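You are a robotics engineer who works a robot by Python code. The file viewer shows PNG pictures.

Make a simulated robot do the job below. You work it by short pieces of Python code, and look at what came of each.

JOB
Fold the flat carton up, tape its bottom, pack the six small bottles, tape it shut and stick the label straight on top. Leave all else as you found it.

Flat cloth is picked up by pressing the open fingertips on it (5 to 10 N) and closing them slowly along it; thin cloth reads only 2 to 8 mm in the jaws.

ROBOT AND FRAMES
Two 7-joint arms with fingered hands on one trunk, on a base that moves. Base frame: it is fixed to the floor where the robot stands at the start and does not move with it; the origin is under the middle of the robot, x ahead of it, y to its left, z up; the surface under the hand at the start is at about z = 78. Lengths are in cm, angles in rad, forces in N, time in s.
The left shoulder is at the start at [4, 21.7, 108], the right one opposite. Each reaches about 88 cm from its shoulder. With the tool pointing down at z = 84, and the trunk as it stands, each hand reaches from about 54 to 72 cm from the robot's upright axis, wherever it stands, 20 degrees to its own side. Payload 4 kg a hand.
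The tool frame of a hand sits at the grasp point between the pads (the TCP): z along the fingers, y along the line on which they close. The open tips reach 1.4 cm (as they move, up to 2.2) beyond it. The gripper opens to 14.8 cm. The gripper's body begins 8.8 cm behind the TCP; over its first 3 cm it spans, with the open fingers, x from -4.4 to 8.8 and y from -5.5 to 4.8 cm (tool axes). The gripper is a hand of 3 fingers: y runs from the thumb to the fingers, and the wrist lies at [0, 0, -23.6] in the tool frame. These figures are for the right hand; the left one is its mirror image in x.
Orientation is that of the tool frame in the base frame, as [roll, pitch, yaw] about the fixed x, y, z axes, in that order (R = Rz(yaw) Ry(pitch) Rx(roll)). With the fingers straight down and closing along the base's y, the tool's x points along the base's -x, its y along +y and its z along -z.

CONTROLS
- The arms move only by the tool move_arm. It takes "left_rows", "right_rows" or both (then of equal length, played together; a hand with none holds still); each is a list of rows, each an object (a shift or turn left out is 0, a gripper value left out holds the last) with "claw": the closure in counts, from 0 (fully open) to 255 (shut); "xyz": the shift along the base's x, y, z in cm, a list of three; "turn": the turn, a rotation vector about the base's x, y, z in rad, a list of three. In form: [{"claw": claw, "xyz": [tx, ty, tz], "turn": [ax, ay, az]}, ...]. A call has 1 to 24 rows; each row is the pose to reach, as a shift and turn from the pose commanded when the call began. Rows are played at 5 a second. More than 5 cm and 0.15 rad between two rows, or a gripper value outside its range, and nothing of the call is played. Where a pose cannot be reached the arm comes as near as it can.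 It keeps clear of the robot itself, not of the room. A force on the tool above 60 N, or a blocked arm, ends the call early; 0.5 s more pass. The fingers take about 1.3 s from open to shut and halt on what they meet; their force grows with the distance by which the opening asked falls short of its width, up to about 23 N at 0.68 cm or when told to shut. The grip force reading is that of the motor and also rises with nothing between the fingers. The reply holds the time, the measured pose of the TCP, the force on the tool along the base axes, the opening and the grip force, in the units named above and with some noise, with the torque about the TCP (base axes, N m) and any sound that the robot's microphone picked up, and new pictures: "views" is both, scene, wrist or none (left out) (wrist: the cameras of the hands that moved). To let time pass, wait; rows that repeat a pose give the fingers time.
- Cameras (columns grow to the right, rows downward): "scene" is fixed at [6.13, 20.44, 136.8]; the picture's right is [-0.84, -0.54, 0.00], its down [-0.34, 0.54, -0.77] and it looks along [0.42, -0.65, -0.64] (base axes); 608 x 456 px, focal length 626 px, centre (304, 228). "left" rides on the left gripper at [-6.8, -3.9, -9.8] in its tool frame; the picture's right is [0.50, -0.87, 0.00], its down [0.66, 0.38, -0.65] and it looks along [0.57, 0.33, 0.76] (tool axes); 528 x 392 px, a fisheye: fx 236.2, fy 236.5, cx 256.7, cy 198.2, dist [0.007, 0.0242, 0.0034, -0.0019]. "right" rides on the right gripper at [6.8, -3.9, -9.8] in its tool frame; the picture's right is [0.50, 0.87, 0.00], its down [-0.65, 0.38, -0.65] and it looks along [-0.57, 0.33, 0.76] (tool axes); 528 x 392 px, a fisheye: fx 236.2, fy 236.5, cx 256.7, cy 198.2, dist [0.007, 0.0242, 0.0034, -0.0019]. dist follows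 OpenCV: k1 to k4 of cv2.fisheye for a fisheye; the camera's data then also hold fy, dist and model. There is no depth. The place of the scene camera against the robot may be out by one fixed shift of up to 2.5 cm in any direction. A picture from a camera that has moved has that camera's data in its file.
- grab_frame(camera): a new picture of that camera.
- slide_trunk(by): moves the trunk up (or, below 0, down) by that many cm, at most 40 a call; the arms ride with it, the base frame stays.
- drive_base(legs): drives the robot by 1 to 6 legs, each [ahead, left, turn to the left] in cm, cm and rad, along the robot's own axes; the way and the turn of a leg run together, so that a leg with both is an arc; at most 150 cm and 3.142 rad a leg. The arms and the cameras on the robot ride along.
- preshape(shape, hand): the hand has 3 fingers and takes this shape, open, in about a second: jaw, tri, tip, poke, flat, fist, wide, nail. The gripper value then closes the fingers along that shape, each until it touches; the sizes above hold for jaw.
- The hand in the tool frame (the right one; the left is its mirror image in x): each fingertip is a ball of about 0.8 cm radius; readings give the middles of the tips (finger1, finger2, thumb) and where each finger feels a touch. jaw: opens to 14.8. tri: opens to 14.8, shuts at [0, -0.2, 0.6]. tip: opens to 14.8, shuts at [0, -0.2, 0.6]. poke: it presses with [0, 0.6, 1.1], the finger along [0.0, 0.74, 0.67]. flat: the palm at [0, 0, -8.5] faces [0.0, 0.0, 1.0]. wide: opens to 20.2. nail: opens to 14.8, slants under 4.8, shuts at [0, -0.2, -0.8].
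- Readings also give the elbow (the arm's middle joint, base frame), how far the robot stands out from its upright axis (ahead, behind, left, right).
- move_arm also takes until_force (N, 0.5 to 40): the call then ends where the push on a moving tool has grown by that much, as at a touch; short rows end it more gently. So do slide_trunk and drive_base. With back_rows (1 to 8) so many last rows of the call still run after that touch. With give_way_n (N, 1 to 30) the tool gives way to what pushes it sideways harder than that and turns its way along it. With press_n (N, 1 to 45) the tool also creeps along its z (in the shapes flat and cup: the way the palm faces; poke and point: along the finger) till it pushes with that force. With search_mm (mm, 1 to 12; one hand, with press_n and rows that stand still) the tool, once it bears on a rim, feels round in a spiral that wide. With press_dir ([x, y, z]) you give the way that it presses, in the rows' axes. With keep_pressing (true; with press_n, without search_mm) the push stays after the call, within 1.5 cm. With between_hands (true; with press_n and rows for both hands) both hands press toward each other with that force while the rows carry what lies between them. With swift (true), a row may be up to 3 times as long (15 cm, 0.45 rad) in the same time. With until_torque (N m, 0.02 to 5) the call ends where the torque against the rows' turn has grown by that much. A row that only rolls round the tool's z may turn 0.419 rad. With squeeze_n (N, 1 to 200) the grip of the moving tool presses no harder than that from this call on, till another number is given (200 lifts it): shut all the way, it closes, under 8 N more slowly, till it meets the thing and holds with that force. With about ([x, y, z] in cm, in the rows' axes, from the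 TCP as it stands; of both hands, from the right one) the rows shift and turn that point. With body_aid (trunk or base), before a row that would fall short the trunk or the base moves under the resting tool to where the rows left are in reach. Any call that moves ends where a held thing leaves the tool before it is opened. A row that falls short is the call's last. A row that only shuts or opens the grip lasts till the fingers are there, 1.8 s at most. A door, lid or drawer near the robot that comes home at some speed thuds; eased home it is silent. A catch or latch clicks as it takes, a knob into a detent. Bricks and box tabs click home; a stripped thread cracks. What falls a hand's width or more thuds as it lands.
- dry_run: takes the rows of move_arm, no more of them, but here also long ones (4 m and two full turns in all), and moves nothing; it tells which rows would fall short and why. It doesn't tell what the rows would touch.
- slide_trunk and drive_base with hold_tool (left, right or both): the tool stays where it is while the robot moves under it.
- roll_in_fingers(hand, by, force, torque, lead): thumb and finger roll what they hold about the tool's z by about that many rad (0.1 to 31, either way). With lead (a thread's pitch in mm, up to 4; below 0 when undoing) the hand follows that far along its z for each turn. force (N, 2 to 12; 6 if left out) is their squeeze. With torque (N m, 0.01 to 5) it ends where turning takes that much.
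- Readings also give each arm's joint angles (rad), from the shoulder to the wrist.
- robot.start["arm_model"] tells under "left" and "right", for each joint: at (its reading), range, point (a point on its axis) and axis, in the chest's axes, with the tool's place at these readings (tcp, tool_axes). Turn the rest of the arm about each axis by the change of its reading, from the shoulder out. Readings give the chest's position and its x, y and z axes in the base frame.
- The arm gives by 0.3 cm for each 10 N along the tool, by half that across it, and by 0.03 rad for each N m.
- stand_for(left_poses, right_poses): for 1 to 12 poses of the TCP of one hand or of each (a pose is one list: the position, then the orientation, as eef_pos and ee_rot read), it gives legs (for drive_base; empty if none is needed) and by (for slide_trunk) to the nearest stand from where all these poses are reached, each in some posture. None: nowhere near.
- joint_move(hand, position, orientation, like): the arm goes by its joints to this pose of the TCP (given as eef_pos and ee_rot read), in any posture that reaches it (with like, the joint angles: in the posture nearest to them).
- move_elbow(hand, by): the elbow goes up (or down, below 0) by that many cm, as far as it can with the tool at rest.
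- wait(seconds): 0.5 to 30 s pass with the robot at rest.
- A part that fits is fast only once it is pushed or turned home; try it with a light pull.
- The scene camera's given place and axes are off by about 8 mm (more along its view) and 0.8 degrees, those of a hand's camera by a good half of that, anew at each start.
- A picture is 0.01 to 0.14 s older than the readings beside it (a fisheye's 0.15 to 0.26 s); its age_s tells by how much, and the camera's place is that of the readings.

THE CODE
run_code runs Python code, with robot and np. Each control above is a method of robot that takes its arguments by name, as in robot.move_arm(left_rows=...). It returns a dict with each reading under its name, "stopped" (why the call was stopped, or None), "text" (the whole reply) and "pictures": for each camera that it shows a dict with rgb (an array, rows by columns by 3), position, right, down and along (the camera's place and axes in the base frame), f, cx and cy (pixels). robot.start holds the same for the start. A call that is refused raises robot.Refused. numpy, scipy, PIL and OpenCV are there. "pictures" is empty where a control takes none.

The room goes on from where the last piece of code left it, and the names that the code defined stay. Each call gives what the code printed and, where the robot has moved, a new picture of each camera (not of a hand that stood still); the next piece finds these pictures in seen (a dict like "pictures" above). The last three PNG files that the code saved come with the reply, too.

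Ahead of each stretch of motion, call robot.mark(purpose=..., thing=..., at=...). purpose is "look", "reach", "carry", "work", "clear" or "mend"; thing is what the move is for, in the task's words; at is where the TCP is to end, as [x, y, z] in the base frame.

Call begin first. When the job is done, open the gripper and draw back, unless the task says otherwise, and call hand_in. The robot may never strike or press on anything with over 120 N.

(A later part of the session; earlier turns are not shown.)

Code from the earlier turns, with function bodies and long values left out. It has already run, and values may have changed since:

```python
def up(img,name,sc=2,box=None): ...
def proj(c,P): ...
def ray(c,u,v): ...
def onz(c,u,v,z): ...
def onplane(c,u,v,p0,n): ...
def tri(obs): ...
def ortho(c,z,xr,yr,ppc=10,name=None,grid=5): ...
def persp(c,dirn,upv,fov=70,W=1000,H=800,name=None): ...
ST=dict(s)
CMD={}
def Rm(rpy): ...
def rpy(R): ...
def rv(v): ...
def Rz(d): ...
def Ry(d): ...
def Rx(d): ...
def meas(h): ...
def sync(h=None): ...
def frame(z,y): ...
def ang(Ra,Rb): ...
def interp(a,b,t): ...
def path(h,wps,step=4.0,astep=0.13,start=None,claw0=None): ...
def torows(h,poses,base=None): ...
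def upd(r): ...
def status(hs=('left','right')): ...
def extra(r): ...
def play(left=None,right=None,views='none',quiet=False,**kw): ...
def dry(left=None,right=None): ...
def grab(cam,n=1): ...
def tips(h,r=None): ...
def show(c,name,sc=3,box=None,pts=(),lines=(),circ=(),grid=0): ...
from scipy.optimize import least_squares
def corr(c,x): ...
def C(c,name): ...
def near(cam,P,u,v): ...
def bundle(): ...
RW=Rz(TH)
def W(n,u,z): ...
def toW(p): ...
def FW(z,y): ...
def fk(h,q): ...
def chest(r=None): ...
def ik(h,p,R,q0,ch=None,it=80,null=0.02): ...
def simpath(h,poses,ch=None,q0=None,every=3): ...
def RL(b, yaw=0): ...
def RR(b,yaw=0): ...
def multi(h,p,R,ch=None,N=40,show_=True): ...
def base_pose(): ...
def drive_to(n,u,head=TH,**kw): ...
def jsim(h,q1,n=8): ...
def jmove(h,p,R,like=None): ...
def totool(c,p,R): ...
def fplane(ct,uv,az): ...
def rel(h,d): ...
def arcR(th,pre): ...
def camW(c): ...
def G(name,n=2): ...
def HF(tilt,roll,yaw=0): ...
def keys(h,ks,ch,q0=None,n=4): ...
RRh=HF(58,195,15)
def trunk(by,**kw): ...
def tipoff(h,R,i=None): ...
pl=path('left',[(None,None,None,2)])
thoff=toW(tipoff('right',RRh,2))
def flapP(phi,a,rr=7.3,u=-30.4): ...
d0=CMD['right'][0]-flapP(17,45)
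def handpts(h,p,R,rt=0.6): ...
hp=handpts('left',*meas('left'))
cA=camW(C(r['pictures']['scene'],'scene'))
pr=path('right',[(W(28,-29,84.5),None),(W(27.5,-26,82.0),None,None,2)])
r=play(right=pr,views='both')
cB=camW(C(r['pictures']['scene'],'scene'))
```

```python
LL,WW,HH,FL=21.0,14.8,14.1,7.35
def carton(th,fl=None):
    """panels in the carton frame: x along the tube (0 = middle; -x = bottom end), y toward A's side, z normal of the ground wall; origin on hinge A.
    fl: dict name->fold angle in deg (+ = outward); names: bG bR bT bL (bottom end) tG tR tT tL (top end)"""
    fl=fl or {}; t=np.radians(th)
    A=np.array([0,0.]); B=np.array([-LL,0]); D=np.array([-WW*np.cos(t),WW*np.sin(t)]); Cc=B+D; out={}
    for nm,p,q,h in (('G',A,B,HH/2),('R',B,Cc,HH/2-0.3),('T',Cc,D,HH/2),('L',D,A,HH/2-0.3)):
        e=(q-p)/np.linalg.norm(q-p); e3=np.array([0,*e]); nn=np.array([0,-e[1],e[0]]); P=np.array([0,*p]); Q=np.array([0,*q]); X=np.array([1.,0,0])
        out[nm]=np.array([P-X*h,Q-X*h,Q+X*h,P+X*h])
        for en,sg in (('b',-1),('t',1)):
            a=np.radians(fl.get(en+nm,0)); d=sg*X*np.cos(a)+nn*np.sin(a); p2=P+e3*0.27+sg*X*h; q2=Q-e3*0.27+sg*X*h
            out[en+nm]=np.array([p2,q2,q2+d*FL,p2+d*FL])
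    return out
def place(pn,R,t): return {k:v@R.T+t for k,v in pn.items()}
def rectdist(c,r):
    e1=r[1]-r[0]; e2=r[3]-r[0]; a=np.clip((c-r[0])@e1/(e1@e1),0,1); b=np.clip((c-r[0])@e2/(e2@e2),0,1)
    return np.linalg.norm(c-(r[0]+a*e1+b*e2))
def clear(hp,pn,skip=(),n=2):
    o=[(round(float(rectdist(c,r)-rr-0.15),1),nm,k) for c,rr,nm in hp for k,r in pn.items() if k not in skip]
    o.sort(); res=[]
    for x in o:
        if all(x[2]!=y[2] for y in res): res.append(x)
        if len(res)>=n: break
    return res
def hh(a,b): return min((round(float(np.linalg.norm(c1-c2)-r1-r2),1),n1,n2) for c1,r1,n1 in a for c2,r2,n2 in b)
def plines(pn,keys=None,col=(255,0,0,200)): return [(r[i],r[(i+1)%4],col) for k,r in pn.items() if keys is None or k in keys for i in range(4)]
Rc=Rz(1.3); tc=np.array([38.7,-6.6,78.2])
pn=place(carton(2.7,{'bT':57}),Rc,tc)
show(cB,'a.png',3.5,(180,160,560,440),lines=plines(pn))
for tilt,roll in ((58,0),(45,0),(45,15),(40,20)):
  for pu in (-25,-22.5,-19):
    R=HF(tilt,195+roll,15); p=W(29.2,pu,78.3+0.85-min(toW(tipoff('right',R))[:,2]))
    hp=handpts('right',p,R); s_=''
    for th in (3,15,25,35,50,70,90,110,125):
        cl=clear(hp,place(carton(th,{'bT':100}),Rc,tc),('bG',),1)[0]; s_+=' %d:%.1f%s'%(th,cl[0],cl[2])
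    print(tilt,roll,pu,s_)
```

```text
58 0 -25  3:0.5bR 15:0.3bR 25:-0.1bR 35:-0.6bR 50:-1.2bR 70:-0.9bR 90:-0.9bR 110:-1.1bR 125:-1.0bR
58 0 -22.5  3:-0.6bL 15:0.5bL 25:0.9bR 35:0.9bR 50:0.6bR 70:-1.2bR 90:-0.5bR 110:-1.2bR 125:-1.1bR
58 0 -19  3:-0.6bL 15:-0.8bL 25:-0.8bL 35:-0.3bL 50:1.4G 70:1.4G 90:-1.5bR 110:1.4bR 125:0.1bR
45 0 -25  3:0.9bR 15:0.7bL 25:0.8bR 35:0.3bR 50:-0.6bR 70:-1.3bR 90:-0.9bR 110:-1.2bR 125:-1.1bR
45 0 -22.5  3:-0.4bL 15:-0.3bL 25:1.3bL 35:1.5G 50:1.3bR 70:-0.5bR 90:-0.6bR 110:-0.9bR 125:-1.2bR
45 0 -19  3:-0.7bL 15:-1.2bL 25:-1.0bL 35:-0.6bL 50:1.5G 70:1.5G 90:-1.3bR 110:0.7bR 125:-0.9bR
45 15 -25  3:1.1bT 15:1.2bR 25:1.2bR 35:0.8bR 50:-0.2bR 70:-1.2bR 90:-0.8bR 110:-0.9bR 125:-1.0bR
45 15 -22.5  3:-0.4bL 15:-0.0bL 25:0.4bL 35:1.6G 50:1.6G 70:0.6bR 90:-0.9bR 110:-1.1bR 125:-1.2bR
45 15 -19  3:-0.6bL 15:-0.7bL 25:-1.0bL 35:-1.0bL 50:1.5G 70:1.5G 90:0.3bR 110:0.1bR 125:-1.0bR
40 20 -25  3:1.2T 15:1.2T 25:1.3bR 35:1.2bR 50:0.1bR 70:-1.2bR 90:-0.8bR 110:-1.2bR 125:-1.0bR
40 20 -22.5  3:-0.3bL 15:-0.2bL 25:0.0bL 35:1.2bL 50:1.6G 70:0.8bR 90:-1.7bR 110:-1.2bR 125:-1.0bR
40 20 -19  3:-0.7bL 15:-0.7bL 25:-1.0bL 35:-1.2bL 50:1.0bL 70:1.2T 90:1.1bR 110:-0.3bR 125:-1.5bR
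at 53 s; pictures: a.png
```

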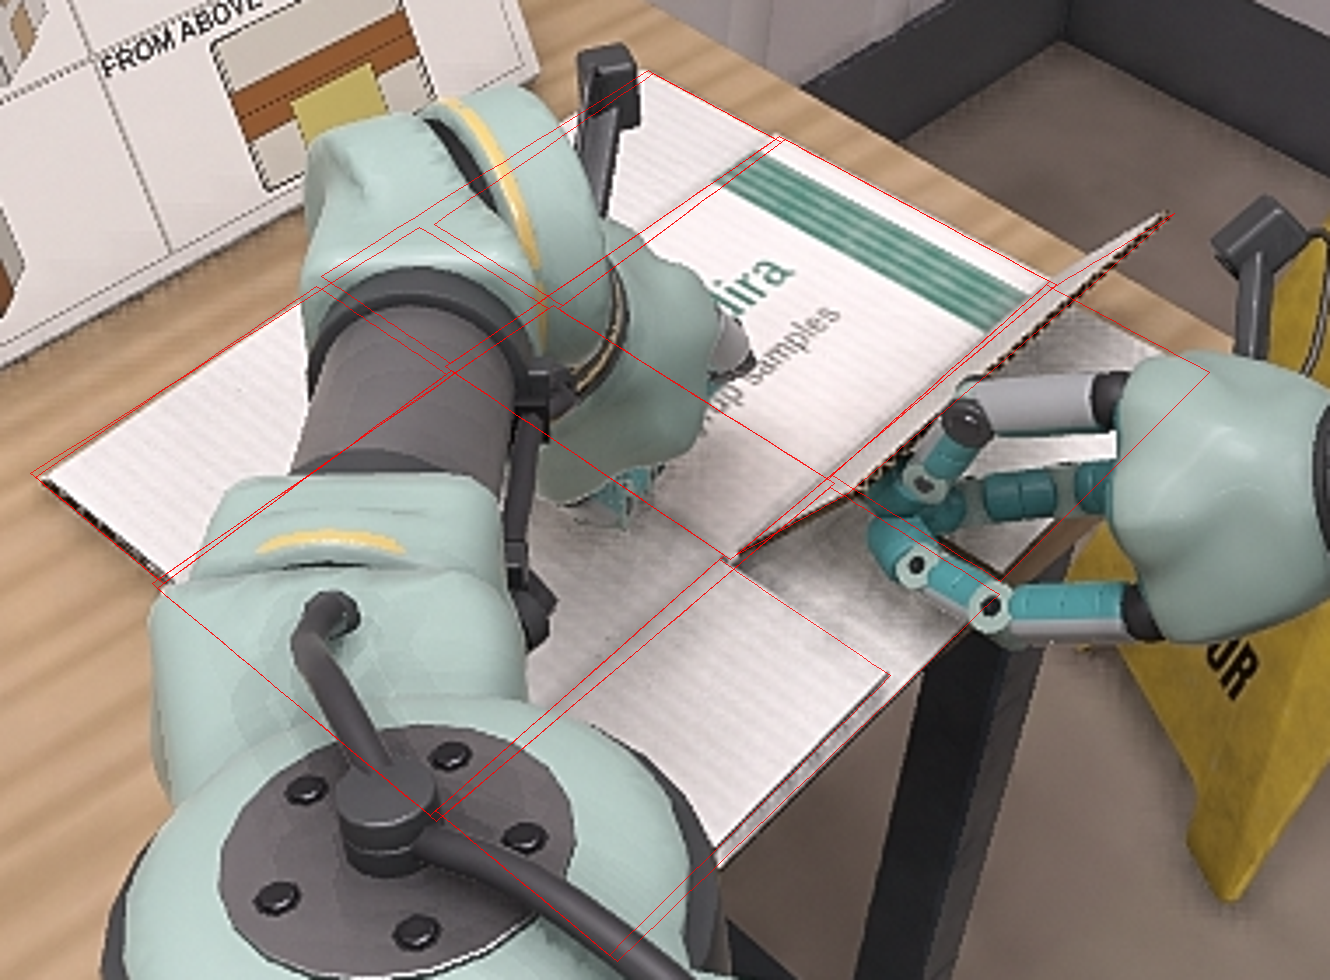

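```python
def tipR(claw): return 8.2-(8.2-0.85)*claw/245
def Rpin(tilt,lean,roll=180):  # right hand, thumb far; lean>0: body to the right
    return RW@Rx(lean)@RW.T@HF(tilt,roll,0)
def thumb_pose(P,R,rt=8.2): return W(*P)-R@np.array([0,-rt,0.6])
def Lpinch(phi,ts,near='thumb'):
    d=np.array([-np.cos(np.radians(phi)),0,np.sin(np.radians(phi))]); m=np.array([-np.sin(np.radians(phi)),0,-np.cos(np.radians(phi))])
    z=np.array([0,-np.sin(np.radians(ts)),0])-d*np.cos(np.radians(ts))
    return RW@Rc@frame(z,-m if near=='thumb' else m)
def pinchP(th,phi,R,hgt=5.3,ins=1.8,off=0):
    r=place(carton(th,{'bT':phi}),Rc,tc)['bT']; e=(r[0]-r[1])/np.linalg.norm(r[0]-r[1]); d=(r[2]-r[1])/FL
    return W(*(r[1]+e*ins+d*hgt))-R@np.array([0,-off,0.6])
print(toW(Rpin(10,22)[:,2]))
for tilt,lean,pn_ in ((10,22,30.3),(12,25,30.5)):
    R=Rpin(tilt,lean); p=thumb_pose([pn_,-24.8,79.15],R); hp=handpts('right',p,R,8.2)
    print('flap',[(phi,clear(hp,{'bT':place(carton(3,{'bT':phi}),Rc,tc)['bT']},n=1)[0][0]) for phi in (65,70,75,80,85)])
    print('others',clear(hp,place(carton(3,{'bT':90}),Rc,tc),('bG','bT')))
    for ts in (50,60):
        RLq=Lpinch(78,ts); pq=pinchP(3,78,RLq,off=0.5); hl=handpts('left',pq,RLq,4)
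        print(' ts',ts,hh(hp,hl),clear(hl,place(carton(3,{'bT':78}),Rc,tc)))
for th,lean,tilt in ((20,20,14),(40,10,16),(60,0,18),(90,-5,18),(105,-10,18),(115,-15,18),(125,-15,18)):
    R=Rpin(tilt,lean); p=thumb_pose([30.3,-24.8,79.15],R); hp=handpts('right',p,R,8.2)
    print(th,clear(hp,place(carton(th,{'bT':85}),Rc,tc),('bG',)))
print('right arm'); keys('right',[('now',*CMD['right'])]+[('%d'%l,thumb_pose([30.3,-24.8,79.15],Rpin(t,l)),Rpin(t,l)) for t,l in ((10,22),(16,10),(18,-5),(18,-15))],None)
for near in ('thumb','fingers'):
    print('left',near); keys('left',[('now',*CMD['left'])]+[('%d'%th,pinchP(th,80,Lpinch(80,55,near)),Lpinch(80,55,near)) for th in (3,45,90,120,150)],None)
```

```text
[ 0.17  0.37 -0.91]
flap [(65, 0.4), (70, 0.5), (75, 0.6), (80, 0.6), (85, 0.6)]
others [(0.7, 'th2', 'T'), (0.9, 'th2', 'G')]
 ts 50 (0.8, 'th1', 'th2') [(1.4, 'fa2', 'bT'), (2.0, 'fa2', 'L')]
 ts 60 (0.8, 'th1', 'th2') [(1.4, 'fa2', 'bT'), (1.7, 'fa2', 'L')]
flap [(65, 0.2), (70, 0.3), (75, 0.4), (80, 0.4), (85, 0.4)]
others [(0.5, 'th2', 'T'), (0.7, 'th2', 'G')]
 ts 50 (1.0, 'th1', 'th2') [(1.4, 'fa2', 'bT'), (2.0, 'fa2', 'L')]
 ts 60 (1.0, 'th1', 'th2') [(1.4, 'fa2', 'bT'), (1.7, 'fa2', 'L')]
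20 [(0.9, 'th2', 'G'), (2.3, 'th2', 'bR')]
40 [(0.9, 'th2', 'G'), (1.8, 'cam', 'bR')]
60 [(0.7, 'cam', 'bR'), (0.9, 'th2', 'G')]
90 [(0.9, 'th2', 'G'), (1.8, 'cam', 'bR')]
105 [(0.9, 'th2', 'G'), (1.0, 'th0', 'bR')]
115 [(0.2, 'th0', 'bR'), (0.9, 'th2', 'G')]
125 [(-1.2, 'th0', 'bR'), (0.9, 'th2', 'G')]
right arm
now      [ 0.72  0.8  -1.27  2.18  0.37 -1.34 -1.54] err 0.0 0.00 elbow [ -2. -57.  95.] wrist [  8. -31.  95.]
22       [ 0.98  0.78 -1.27  1.94  1.56 -1.39 -1.62] err 0.0 0.00 elbow [  3. -57. 101.] wrist [ 18. -33. 100.]
10       [ 1.03  0.7  -1.38  2.01  1.39 -1.61 -1.34] err 0.0 0.00 elbow [  5. -54. 101.] wrist [ 16. -28. 100.]
-5       [ 1.14  0.57 -1.55  1.99  1.45 -1.91 -1.1 ] err 0.0 0.00 elbow [  9. -50. 102.] wrist [ 15. -23. 100.]
-15      [ 1.24  0.46 -1.7   1.94  1.56 -2.06 -0.96] err 0.0 0.00 elbow [ 11. -47. 104.] wrist [ 15. -19.  99.]
left thumb
now      [ 1.3   0.06 -1.61  0.92 -1.63  0.91 -1.63] err 0.0 0.00 elbow [ 14.  10. 105.] wrist [34. -9. 99.]
3        [ 1.18  0.3  -1.48  1.35 -1.53  0.7  -2.68] err 0.0 0.00 elbow [ 12.  18. 102.] wrist [28. -4. 98.]
45       [ 1.33  0.44 -1.44  1.53 -1.53  0.82 -2.57] err 0.0 0.00 elbow [ 12.  23. 108.] wrist [ 28.   0. 108.]
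90       [ 1.35  0.67 -1.32  1.61 -1.44  1.02 -2.76] err 0.0 0.00 elbow [  8.  31. 109.] wrist [ 28.  11. 112.]
120      [ 1.23  0.79 -1.19  1.58 -1.43  1.16 -2.98] err 0.0 0.00 elbow [  5.  34. 107.] wrist [ 28.  18. 110.]
150      [ 0.98  0.8  -0.93  1.48 -1.56  1.35 -2.98] err 0.0 0.22 elbow [  2.  35. 102.] wrist [ 28.  24. 104.]
left fingers
now      [ 1.3   0.06 -1.61  0.92 -1.63  0.91 -1.63] err 0.0 0.00 elbow [ 14.  10. 105.] wrist [34. -9. 99.]
3        [ 1.18  0.3  -1.47  1.35 -1.54  0.71  0.46] err 0.0 0.00 elbow [ 12.  18. 102.] wrist [28. -4. 98.]
45       [ 1.34  0.44 -1.44  1.53 -1.53  0.82  0.57] err 0.0 0.00 elbow [ 12.  23. 108.] wrist [ 28.   0. 108.]
90       [ 1.37  0.68 -1.36  1.61 -1.4   0.99  0.37] err 0.0 0.00 elbow [  9.  31. 110.] wrist [ 28.  11. 112.]
120      [ 1.31  0.81 -1.33  1.58 -1.32  1.08  0.15] err 0.0 0.00 elbow [  5.  35. 109.] wrist [ 28.  18. 110.]
150      [ 1.19  0.87 -1.3   1.48 -1.26  1.13 -0.1 ] err 0.0 0.00 elbow [  3.  36. 106.] wrist [ 28.  24. 104.]
at 53 s; pictures: none, as the robot has not moved
```

```python
rt=5.6
def flap_on(hp):
    for phi in range(100,30,-1):
        if clear(hp,{'bT':place(carton(3,{'bT':phi}),Rc,tc)['bT']},n=1)[0][0]<=0.0: return phi
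for tilt,lean,roll in ((8,22,175),(15,22,175),(22,22,172)):
    R=Rpin(tilt,lean,roll); p=thumb_pose([30.0,-24.9,79.15],R,rt); hp=handpts('right',p,R,rt); phi=flap_on(hp)
    print(tilt,lean,'flap',phi,'others',clear(hp,place(carton(3,{'bT':90}),Rc,tc),('bG','bT','G','T')),'fingers',[c_.round(1) for c_,rr,nm in hp if nm in('fa2','fb2')][2::3])
    for near in ('thumb','fingers'):
      for ts in (40,55):
        RLq=Lpinch(phi,ts,near); pq=pinchP(3,phi,RLq,off=0.5); hl=handpts('left',pq,RLq,3.6)
        print('    ',near,ts,hh(hp,hl),clear(hl,place(carton(3,{'bT':phi}),Rc,tc)))
for tilt,lean in ((30,10),(33,0),(35,-8)):
    R=Rpin(tilt,lean,170); p=thumb_pose([30.0,-24.9,79.15],R,rt); hp=handpts('right',p,R,rt)
    print(tilt,lean,[(th,)+clear(hp,place(carton(th,{'bT':85}),Rc,tc),('bG','G','T'),1)[0] for th in (3,20,40,60,75,90,105,115)])
for near in ('thumb',):
    print('left',near); keys('left',[('now',*CMD['left'])]+[('%d'%th,pinchP(th,80,Lpinch(80,40,near)),Lpinch(80,40,near)) for th in (3,45,90,120,150)],None)
```

```text
8 22 flap 76 others [(2.0, 'fb2', 'bL'), (2.2, 'th2', 'bR')] fingers [array([ 21.3, -28.2,  76.5]), array([ 22.1, -19.3,  80.2])]
     thumb 40 (1.5, 'th1', 'th2') [(1.2, 'fb2', 'bT'), (2.7, 'fa2', 'L')]
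     thumb 55 (1.5, 'th1', 'th2') [(1.2, 'fa2', 'bT'), (2.1, 'fa2', 'L')]
     fingers 40 (-0.7, 'th0', 'fa2') [(1.2, 'fa2', 'bT'), (1.6, 'fb2', 'bL')]
     fingers 55 (0.1, 'th0', 'fa2') [(1.1, 'fb2', 'bL'), (1.2, 'fb2', 'bT')]
15 22 flap 70 others [(1.5, 'fb2', 'bL'), (2.2, 'th2', 'bR')] fingers [array([ 21.5, -27.8,  75.5]), array([ 22.3, -19. ,  79.3])]
     thumb 40 (1.4, 'th1', 'th2') [(1.2, 'fb2', 'bT'), (2.8, 'fa2', 'L')]
     thumb 55 (1.4, 'th1', 'th2') [(1.2, 'fa2', 'bT'), (2.3, 'fa2', 'L')]
     fingers 40 (-0.8, 'th0', 'fa2') [(1.2, 'fa2', 'bT'), (1.2, 'fb2', 'bL')]
     fingers 55 (-0.1, 'th0', 'fa2') [(0.8, 'fb2', 'bL'), (1.2, 'fb2', 'bT')]
22 22 flap 64 others [(0.8, 'fb2', 'bL'), (2.2, 'th2', 'bR')] fingers [array([ 21.7, -27. ,  74.7]), array([ 22.9, -18.3,  78.7])]
     thumb 40 (0.9, 'fb0', 'th0') [(1.2, 'fb2', 'bT'), (2.9, 'fa2', 'L')]
     thumb 55 (1.1, 'fb0', 'th0') [(1.2, 'fa2', 'bT'), (2.4, 'fa2', 'L')]
     fingers 40 (-1.0, 'th0', 'fa2') [(0.9, 'fb2', 'bL'), (1.2, 'fa2', 'bT')]
     fingers 55 (-0.3, 'th0', 'fa2') [(0.5, 'fb2', 'bL'), (1.1, 'fb2', 'bG')]
30 10 [(3, 0.9, 'th2', 'bT'), (20, 2.2, 'th2', 'bR'), (40, 2.1, 'cam', 'bR'), (60, 1.0, 'cam', 'bR'), (75, 2.0, 'th2', 'bR'), (90, 0.8, 'th0', 'bR'), (105, -1.1, 'th0', 'bR'), (115, -1.2, 'th1', 'bR')]
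33 0 [(3, 0.9, 'th2', 'bT'), (20, 2.2, 'th2', 'bR'), (40, 2.1, 'th2', 'bR'), (60, 1.6, 'cam', 'bR'), (75, 1.7, 'cam', 'bR'), (90, 1.7, 'th0', 'bR'), (105, 0.1, 'th0', 'bR'), (115, -1.1, 'th0', 'bR')]
35 -8 [(3, 0.9, 'th2', 'bT'), (20, 2.2, 'th2', 'bR'), (40, 2.1, 'th2', 'bR'), (60, 2.0, 'th2', 'bR'), (75, 1.7, 'cam', 'bR'), (90, 1.8, 'th2', 'bR'), (105, 0.8, 'th0', 'bR'), (115, -0.4, 'th0', 'bR')]
left thumb
now      [ 1.3   0.06 -1.61  0.92 -1.63  0.91 -1.63] err 0.0 0.00 elbow [ 14.  10. 105.] wrist [34. -9. 99.]
3        [ 1.39  0.23 -1.69  1.38 -1.75  0.79 -2.31] err 0.0 0.00 elbow [ 14.  16. 108.] wrist [ 28.  -8. 102.]
45       [ 1.55  0.36 -1.65  1.54 -1.67  0.92 -2.32] err 0.0 0.00 elbow [ 14.  20. 114.] wrist [ 27.  -4. 112.]
90       [ 1.61  0.61 -1.59  1.64 -1.56  1.05 -2.53] err 0.0 0.00 elbow [ 10.  29. 116.] wrist [ 27.   7. 116.]
120      [ 1.54  0.77 -1.55  1.65 -1.52  1.11 -2.72] err 0.0 0.00 elbow [  7.  34. 114.] wrist [ 27.  14. 114.]
150      [ 1.4   0.86 -1.5   1.61 -1.51  1.11 -2.91] err 0.0 0.00 elbow [  4.  36. 111.] wrist [ 27.  19. 109.]
at 53 s; pictures: none, as the robot has not moved
```

```python
def r_of(claw): return 0.8+7.4*(1-claw/255)
Rp1=Rpin(10,20,175); R0_=CMD['right'][1]; T0=toW(tips('right')[2]); pr=[]
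N=9
for i in range(1,N+1):
    t=i/N; R=interp((np.zeros(3),R0_),(np.zeros(3),Rp1),min(1,t/0.85))[1]; cl=255-(255-90)*np.clip((t-0.25)/0.75,0,1)
    P=T0+(np.array([28.6,-25.2,83.2])-T0)*min(1,t/0.5)
    pr.append((thumb_pose(P,R,r_of(cl)),R,cl))
for P in ([28.9,-25.1,82.3],[29.5,-25,81.0],[29.9,-24.9,80.0],[30,-24.9,79.6]): pr.append((thumb_pose(P,Rp1,5.6),Rp1,90))
pn=place(carton(3,{'bT':90}),Rc,tc)
for q in pr:
    hp=handpts('right',q[0],q[1],r_of(q[2])); print(round(q[2]),clear(hp,pn,('bT',),1),flap_on(hp),hh(hp,handpts('left',*meas('left'))))
simpath('right',pr); dry(right=pr);
```

```text
255 [(2.0, 'fa2', 'bG')] 61 (5.2, 'th1', 'th0')
255 [(2.3, 'fa2', 'bG')] 65 (4.8, 'th1', 'th0')
237 [(2.1, 'fa2', 'bG')] 68 (4.4, 'th1', 'th0')
212 [(1.7, 'fa2', 'bG')] 70 (4.2, 'th1', 'th0')
188 [(1.5, 'fa2', 'bG')] 72 (4.1, 'th1', 'th0')
163 [(1.5, 'fa2', 'bG')] 72 (4.0, 'th1', 'th0')
139 [(2.4, 'fa2', 'bG')] 72 (4.0, 'th1', 'th0')
114 [(3.4, 'fa2', 'bG')] 72 (4.1, 'th1', 'th0')
90 [(3.9, 'th2', 'bG')] 69 (4.3, 'th2', 'th0')
90 [(3.0, 'th2', 'bG')] 71 (4.1, 'th1', 'th0')
90 [(1.7, 'th2', 'bG')] 74 (3.9, 'th1', 'th0')
90 [(0.7, 'th2', 'bG')] 76 (3.7, 'th0', 'th0')
90 [(0.3, 'th2', 'bG')] 76 (3.7, 'th0', 'th0')
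0 q [ 0.77  0.79 -1.25  2.19  0.57 -1.4  -1.53] err 0.0 0.00 elbowW [ -1. -57.  96.] wristW [  9. -31.  97.]
3 q [ 0.94  0.77 -1.22  2.11  1.12 -1.49 -1.49] err 0.0 0.00 elbowW [  2. -57. 100.] wristW [ 14. -31. 102.]
6 q [ 1.06  0.76 -1.23  1.97  1.59 -1.53 -1.47] err 0.0 0.00 elbowW [  4. -56. 102.] wristW [ 19. -32. 105.]
9 q [ 1.06  0.76 -1.24  1.95  1.66 -1.52 -1.47] err 0.0 0.00 elbowW [  4. -56. 102.] wristW [ 19. -32. 104.]
12 q [ 1.02  0.73 -1.24  1.87  1.61 -1.47 -1.54] err 0.0 0.00 elbowW [  4. -55. 101.] wristW [ 20. -32. 101.]
every row is in reach
right fingertips at the last pose, as now bent (base frame): [[17.8, -29.2, 78.7], [18.1, -28.3, 79.0], [18.7, -29.0, 79.1]]
at 53 s; pictures: scene
```

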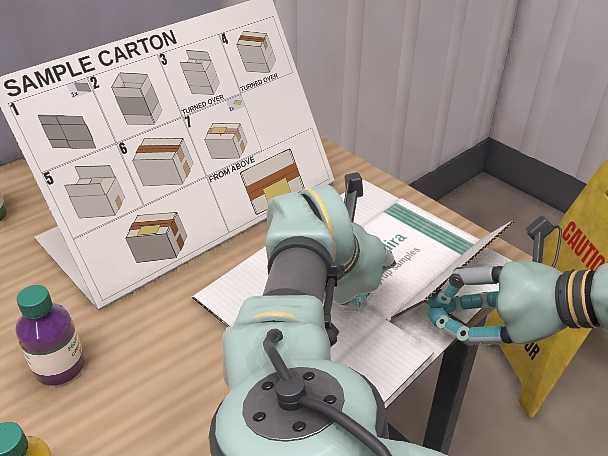

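```python
robot.mark(purpose='reach',thing='lower long flap',at=pr[-1][0].tolist())
r=play(right=pr); print(toW(tips('right')),ST['right_fingertips'])
r=play(right=path('right',[(None,None,None,3)]),press_n=12,press_dir=[0,0,-1],keep_pressing=True,views='both'); sync('right')
print(toW(tips('right')),ST['right_fingertips']); status(['left'])
```

```text
> left_still pressing with: 18
   > left_touch: [-, [2.17, 1.4, -0.17], -]
   > right_touch: [-, -, [-0.11, -7.72, -4.87]]
   > right joints allow a turn about the tool's z of: [4.363, -1.396]
right p [ 18.25 -28.99  79.64] z [ 0.25  0.29 -0.92] y [-0.92  0.36 -0.14] F [-3.2, 0.1, 1.6] T [-0.04, -0.18, -0.12] gap 9.74 gf 0.0 q [1.014, 0.726, -1.234, 1.895, 1.597, -1.497, -1.501] err 0.30 0.006
[[ 21.23 -28.03  77.  ]
 [ 22.06 -19.03  80.38]
 [ 29.89 -24.7   79.8 ]] [[4.82, 2.83, 0.59], [-4.83, 2.82, 0.63], [-0.01, -5.58, 0.67]]
   > left_mean force: [1.2, 0.58, 16.57]
   > left_still pressing with: 18
   > left_touch: [-, [2.2, 1.52, -0.2], -]
   > right_mean force: [-4.21, 0.0, 4.65]
   > right_still pressing with: 12
   > right_touch: [-, -, [0.46, -5.98, 1.36]]
   > right joints allow a turn about the tool's z of: [4.538, -1.396]
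right p [ 18.27 -28.96  78.89] z [ 0.27  0.28 -0.92] y [-0.92  0.36 -0.15] F [-6.2, -0.2, 8.7] T [-0.18, -0.59, -0.21] gap 9.53 gf 0.0 q [0.991, 0.724, -1.23, 1.894, 1.557, -1.477, -1.51] err 0.57 0.022
[[ 21.27 -27.99  76.2 ]
 [ 22.08 -18.99  79.59]
 [ 29.78 -24.74  79.21]] [[4.82, 2.83, 0.59], [-4.83, 2.82, 0.63], [0.02, -5.48, 0.56]]
left p [ 31.23 -31.29  80.61] z [ 0.03 -0.62 -0.79] y [ 0.69  0.58 -0.43] F [2.2, -1.8, 15.8] T [0.16, -0.01, 0.01] gap 0.0 gf 23.2 q [1.307, 0.07, -1.616, 0.939, -1.623, 0.902, -1.627] err 0.05 0.003
at 58 s; pictures: scene, right
```

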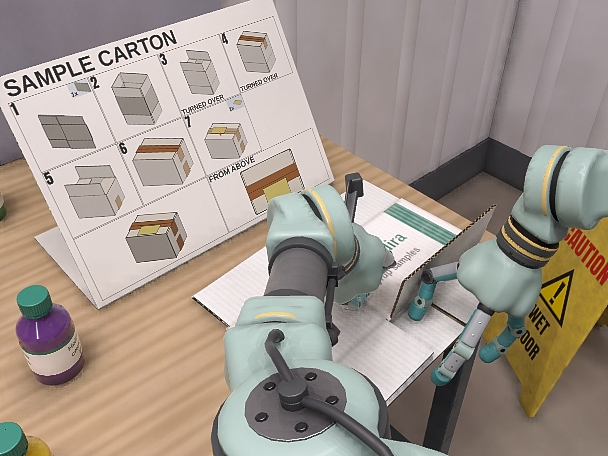

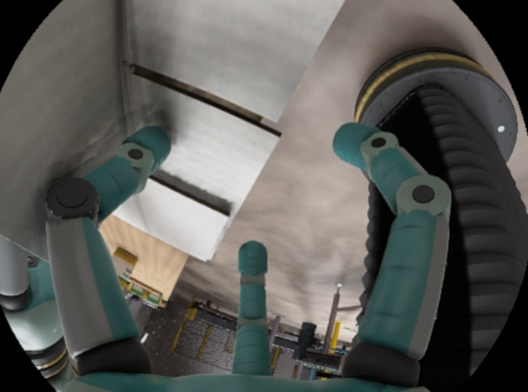

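```python
RLq=Lpinch(77,42); pq=pinchP(3,77,RLq,off=0.5,hgt=5.1,ins=1.9); zq=RLq[:,2]
pl=path('left',[(rel('left',(0,1.5,3)),None,None),(W(35,-17,89),interp(CMD['left'],(pq,RLq),0.5)[1],200),(pq-zq*6,RLq,158),(pq-zq*3,RLq,158,1),(pq,RLq,158,2)])
pn=place(carton(3,{'bT':77}),Rc,tc); hr=handpts('right',*meas('right'),5.5)
for q in pl:
    hp=handpts('left',q[0],q[1],r_of(q[2])); print(round(q[2]),clear(hp,pn,(),2),hh(hp,hr))
dry(left=pl)
show(G('scene',1),'a.png',5,(340,180,560,400),lines=plines(pn,['bT']));
```

```text
255 [(2.6, 'fa2', 'L'), (2.6, 'fa2', 'T')] (5.7, 'th1', 'th0')
244 [(3.3, 'th1', 'bT'), (3.5, 'fa2', 'L')] (5.9, 'th1', 'th0')
233 [(3.2, 'th1', 'bT'), (4.4, 'fa2', 'L')] (6.3, 'th1', 'th0')
222 [(3.3, 'th1', 'bT'), (5.4, 'fa2', 'L')] (6.7, 'th2', 'th0')
211 [(3.5, 'th2', 'bT'), (6.3, 'fa2', 'L')] (7.3, 'th2', 'th0')
200 [(4.0, 'th2', 'bT'), (7.3, 'fa2', 'L')] (8.1, 'th2', 'th0')
192 [(3.1, 'th2', 'bT'), (7.1, 'fa2', 'L')] (7.3, 'th2', 'th0')
183 [(2.5, 'th2', 'bT'), (7.0, 'fa2', 'L')] (6.6, 'th2', 'th0')
175 [(2.3, 'th2', 'bT'), (6.9, 'fa2', 'L')] (6.1, 'th2', 'th0')
166 [(2.6, 'th2', 'bT'), (6.9, 'fa2', 'L')] (5.3, 'th2', 'fb0')
158 [(3.3, 'th2', 'bT'), (6.9, 'fa2', 'L')] (4.2, 'th2', 'fb0')
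158 [(2.0, 'fb2', 'bT'), (4.6, 'fa2', 'L')] (3.1, 'th1', 'fb0')
158 [(1.4, 'fb2', 'bT'), (3.5, 'fa2', 'L')] (2.0, 'th2', 'th0')
158 [(1.2, 'fa2', 'bT'), (2.4, 'fa2', 'L')] (0.8, 'th2', 'th1')
every row is in reach
left fingertips at the last pose, as now bent (base frame): [[25.2, -30.8, 83.5], [25.5, -30.0, 82.9], [24.6, -30.2, 82.9]]
at 58 s; pictures: scene, a.png
```

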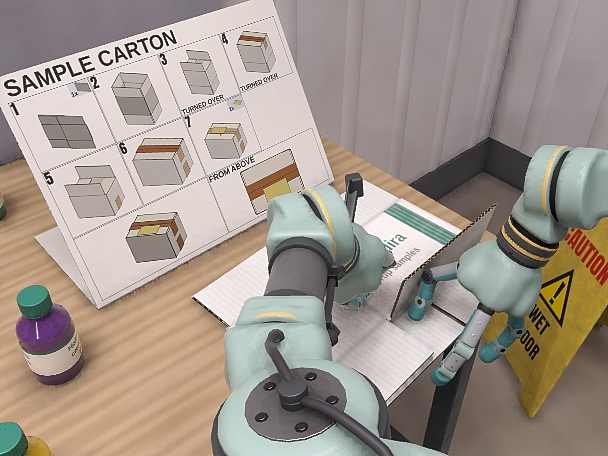

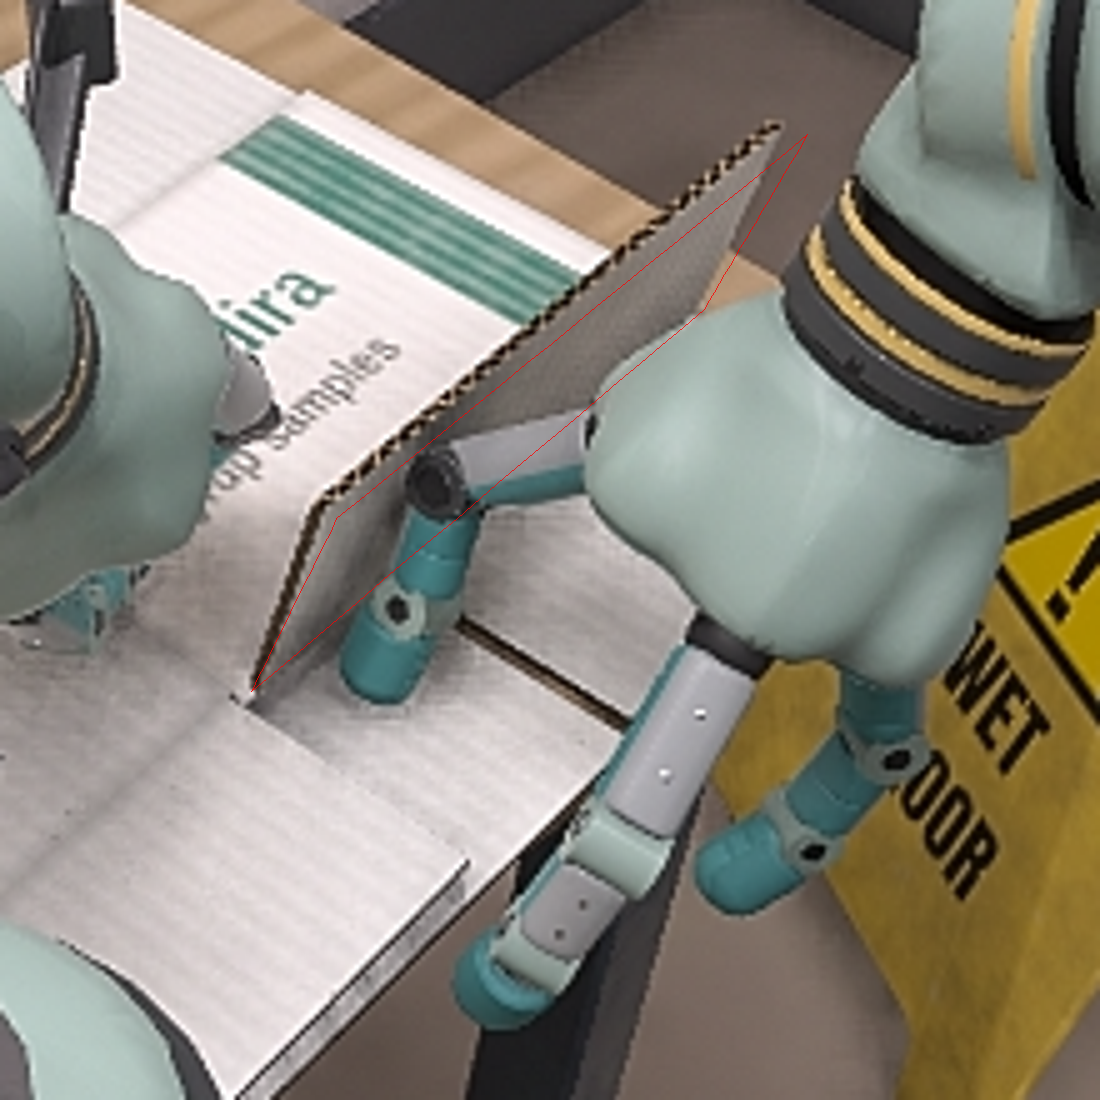

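```python
RLq=Lpinch(84,42); pq=pinchP(3,83,RLq,off=0.5,hgt=5.1,ins=1.9); zq=RLq[:,2]
robot.mark(purpose='reach',thing='upper long flap',at=pq.tolist())
pl=path('left',[(rel('left',(0.3,1.5,3)),None,None),(W(35.5,-17,89),interp(CMD['left'],(pq,RLq),0.5)[1],200),(pq-zq*6,RLq,158),(pq-zq*3,RLq,158,1),(pq,RLq,158,2)])
r=play(left=pl,views='both'); status(['right'])
show(G('right',1),'a.png',2.5);
```

```text
> right_still pressing with: 12
   > right_touch: [-, -, [0.54, -6.15, 1.29]]
   > left joints allow a turn about the tool's z of: [0.524, -5.585]
left p [ 25.83 -29.74  83.49] z [-0.06 -0.67 -0.74] y [ 0.97 -0.2   0.1 ] F [-1.0, -0.4, 1.2] T [0.0, 0.03, 0.03] gap 5.59 gf 0.0 q [1.33, 0.223, -1.621, 1.295, -1.649, 0.85, -2.471] err 1.05 0.003
right p [ 18.76 -29.2   78.75] z [ 0.28  0.28 -0.92] y [-0.92  0.36 -0.17] F [3.1, -1.2, 12.6] T [-0.3, -0.87, -0.07] gap 9.45 gf 0.0 q [0.984, 0.726, -1.227, 1.897, 1.534, -1.468, -1.517] err 0.56 0.017
at 62 s; pictures: scene, right, left, a.png
```

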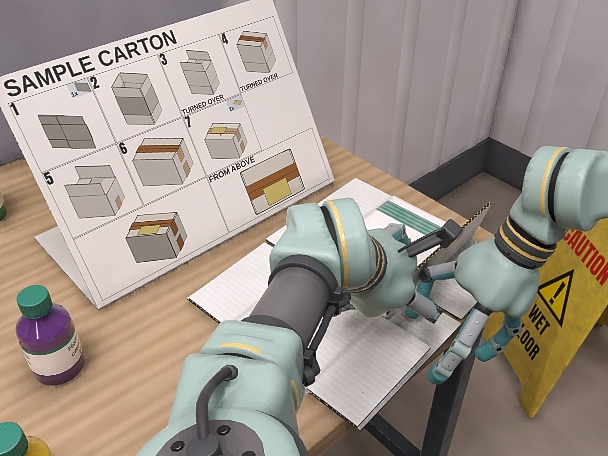

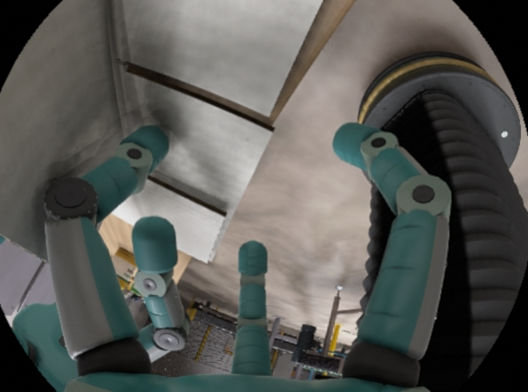

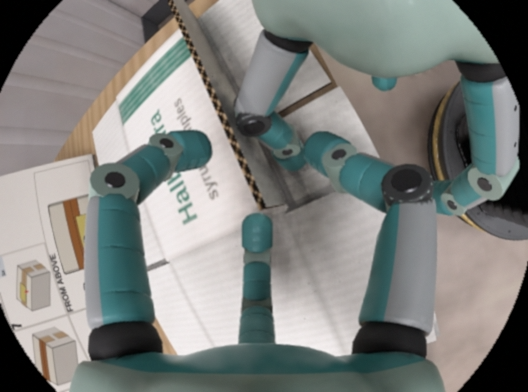

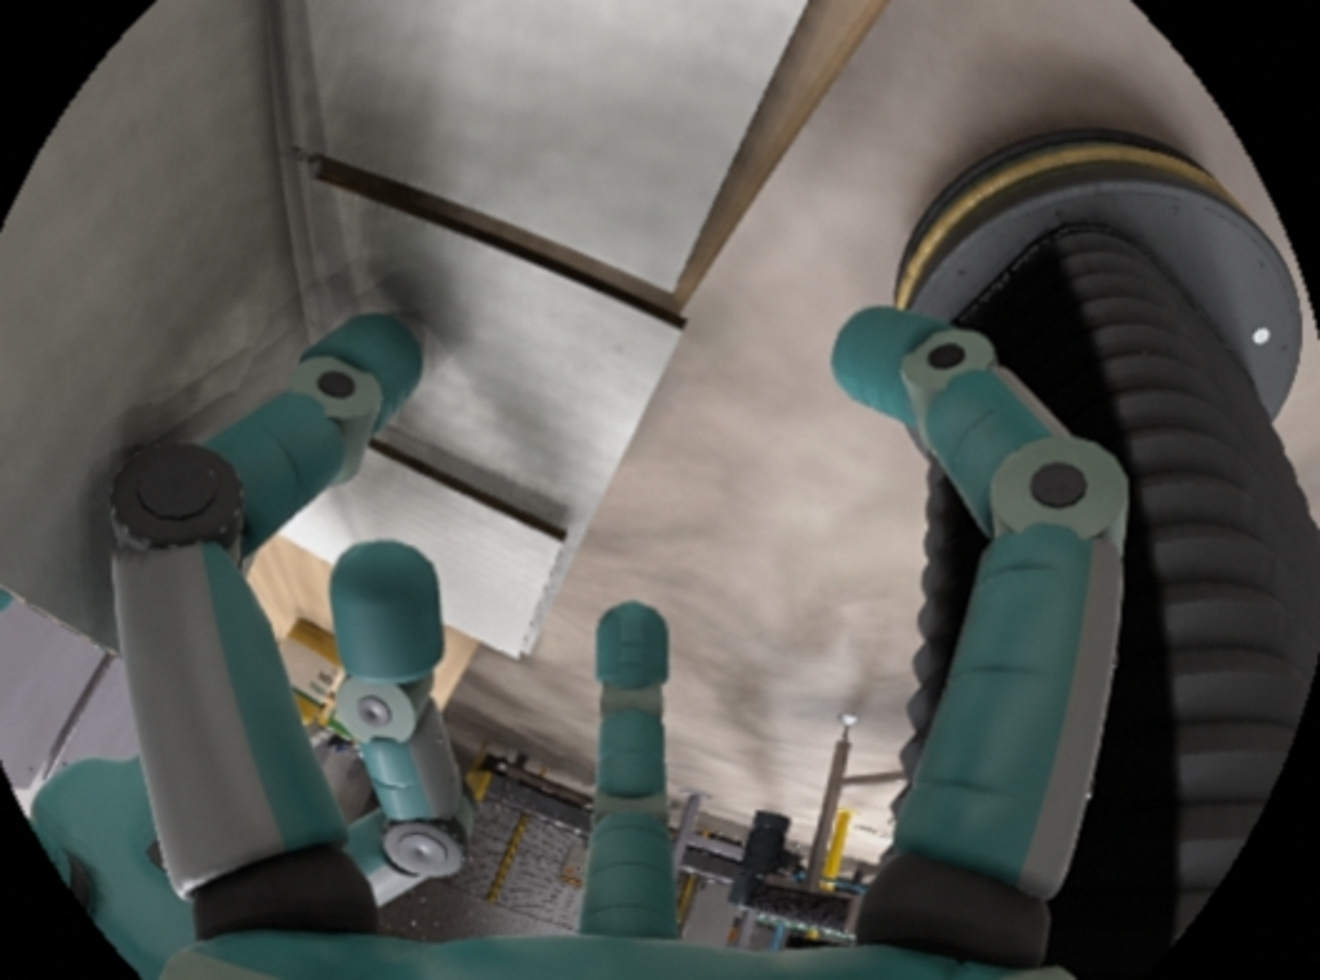

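```python
sync('left'); print(toW(CMD['left'][0]-pq))
cs=G('scene',2); cl_=G('left',2); cr_=G('right',2)
def fitflat(obs,x0):
    def res(x):
        pn=place(carton(2.7,{'bT':x[3]}),Rz(x[2]),np.array([x[0],x[1],78.2]))
        return np.concatenate([proj(c,pn[k][i])-[u,v] for c,k,i,u,v in obs])
    o=least_squares(res,x0); print(o.x,o.fun.round(1)); return o.x
x=fitflat([(cs,'tL',2,187.5,299),(cs,'tT',3,356.5,178.5),(cs,'bG',3,358.5,429),(cs,'bT',3,488,203)],[38.7,-6.6,1.3,83])
Rc=Rz(x[2]); tc=np.array([x[0],x[1],78.2]); pn=place(carton(2.7,{'bT':x[3]}),Rc,tc)
show(cs,'a.png',3.5,(170,160,560,440),lines=plines(pn,['bT','tT','tL','bL','bG']))
show(cl_,'b.png',3,lines=plines(pn,['bT','T','bL']));
```

```text
[ 0.    0.14 -1.04]
[38.83 -6.56  3.39 80.94] [-1.3 -0.9 -0.4 -0.4 -0.2  1.9  2.  -3.2]
at 62 s; pictures: a.png, b.png
```

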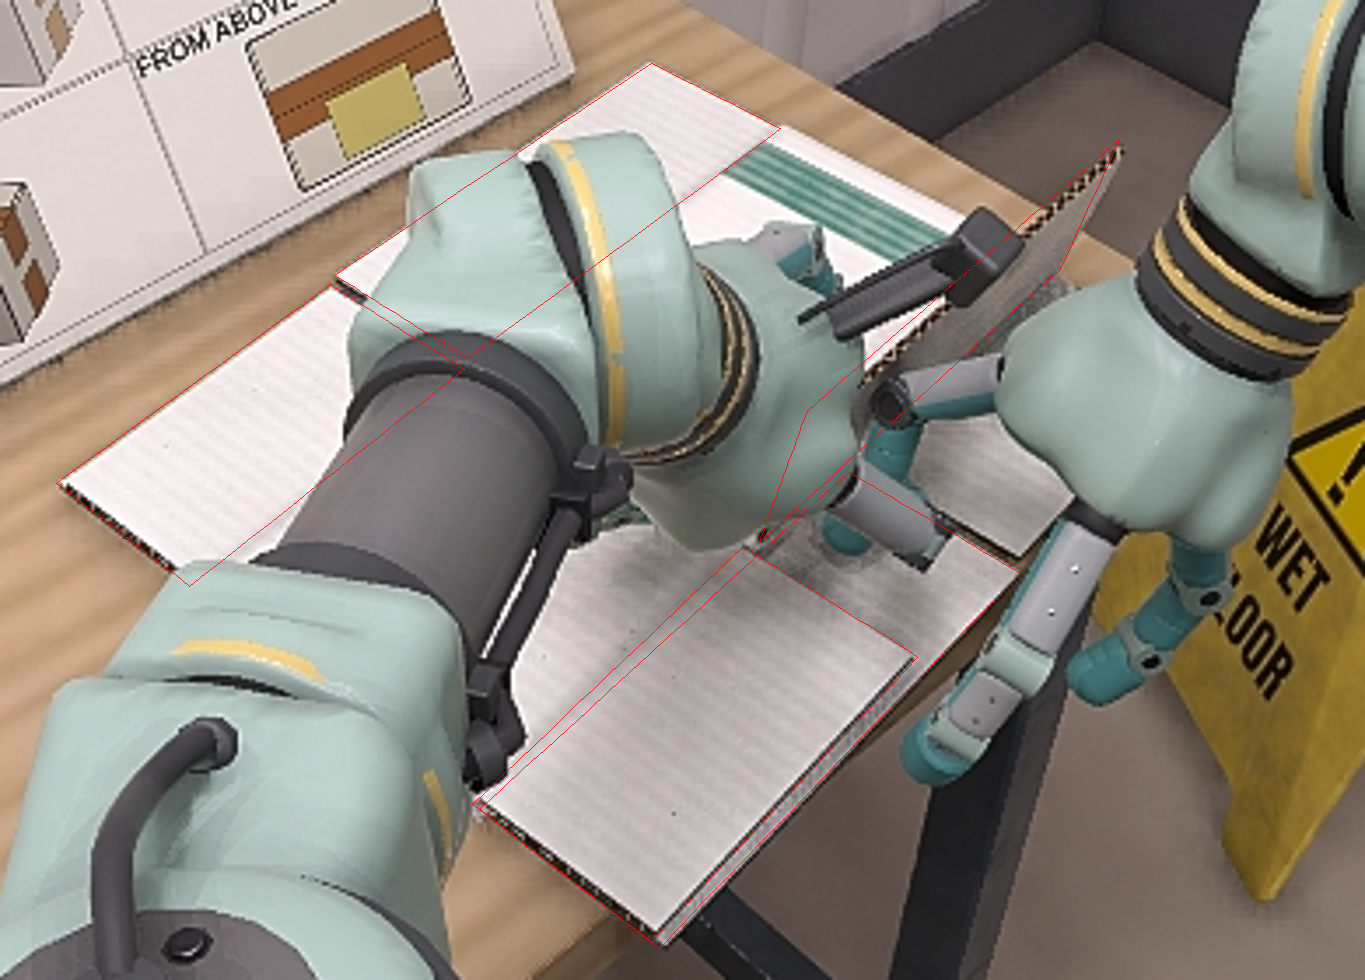

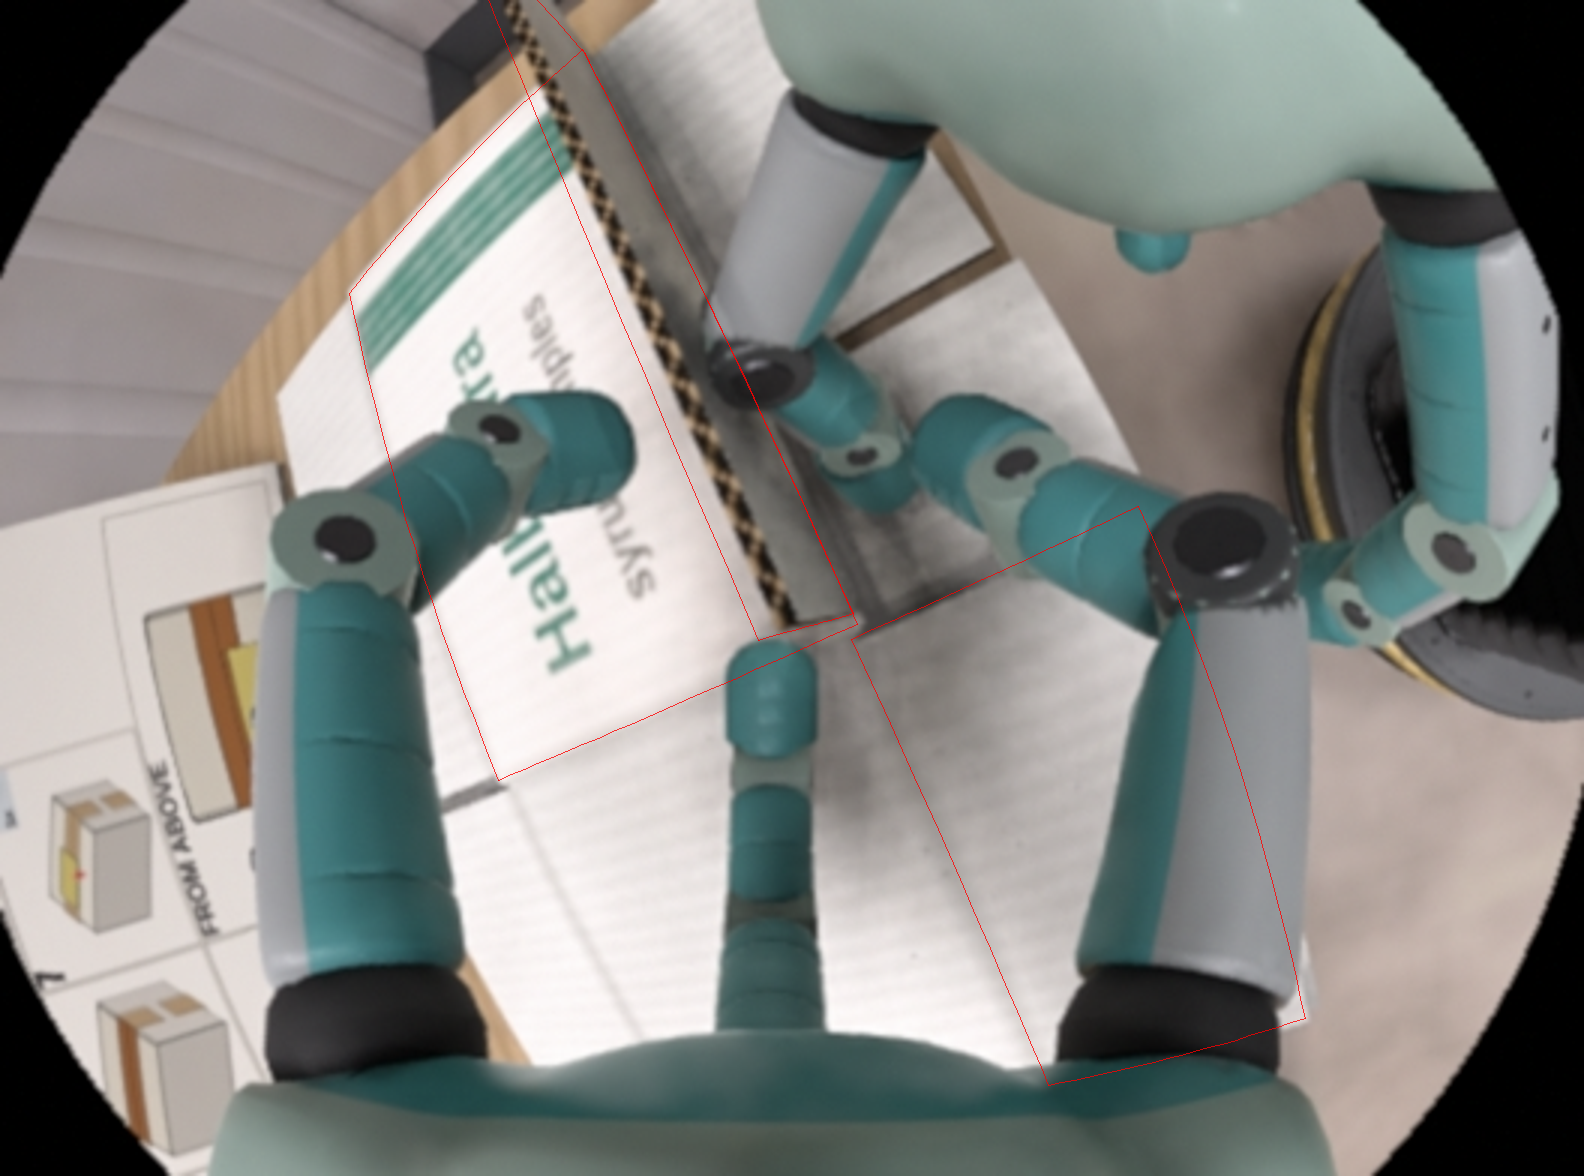

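```python
pq=pinchP(3,80,RLq,off=0.0,hgt=4.8,ins=2.0)
robot.mark(purpose='reach',thing='upper long flap',at=pq.tolist())
r=play(left=path('left',[(pq,RLq,255,4),(pq,RLq,255,3)])); print(ST['left_fingertips'])
r=play(right=path('right',[(None,None,None,3)]),press_n=22,press_dir=[0,0,-1],keep_pressing=True,quiet=True); sync('right')
def PA(th,phi=80): return pinchP(th,phi,RLq,off=0.0,hgt=4.8,ins=2.0)
robot.mark(purpose='work',thing='open the flat carton',at=PA(20).tolist())
pl=path('left',[(PA(t),None) for t in (5,8,12,16,20,20,20)])
r=play(left=pl,views='both'); status(['right'])
show(G('right',1),'a.png',2.5);
```

```text
> left_mean force: [-0.54, 0.04, -0.12]
   > left_touch: [-, -, [0.08, -0.68, 0.47]]
   > right_mean force: [2.53, -1.35, 12.2]
   > right_still pressing with: 12
   > right_touch: [-, -, [0.51, -6.04, 1.41]]
   > left joints allow a turn about the tool's z of: [0.524, -5.934]
left p [ 25.61 -30.54  84.2 ] z [-0.06 -0.67 -0.74] y [ 0.97 -0.2   0.11] F [-1.1, -0.9, 0.0] T [-0.07, -0.06, 0.05] gap 0.33 gf 22.9 q [1.34, 0.209, -1.62, 1.292, -1.653, 0.853, -2.457] err 0.36 0.002
[[-0.6, 0.34, 0.54], [0.52, 0.39, 0.45], [-0.02, -1.1, 0.6]]
   > left_mean force: [-0.12, -0.37, -2.51]
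   > left_touch: [-, -, [-0.04, -0.56, 0.5]]
   > right_mean force: [-2.15, -1.35, 22.87]
   > right_still pressing with: 22
   > right_touch: [-, -, [0.47, -5.99, 1.43]]
   > left joints allow a turn about the tool's z of: [0.524, -5.934]
left p [ 25.68 -29.64  88.5 ] z [-0.06 -0.67 -0.74] y [ 0.97 -0.2   0.11] F [-0.6, -1.2, -2.8] T [-0.02, -0.11, 0.05] gap 0.3 gf 23.3 q [1.412, 0.248, -1.609, 1.363, -1.648, 0.899, -2.414] err 0.37 0.004
right p [ 18.75 -29.09  78.67] z [ 0.3   0.27 -0.92] y [-0.91  0.36 -0.19] F [-2.3, -0.6, 21.7] T [-0.52, -1.28, -0.15] gap 9.45 gf 0.0 q [0.976, 0.726, -1.225, 1.902, 1.508, -1.456, -1.52] err 0.04 0.010
at 66 s; pictures: scene, left, a.png
```

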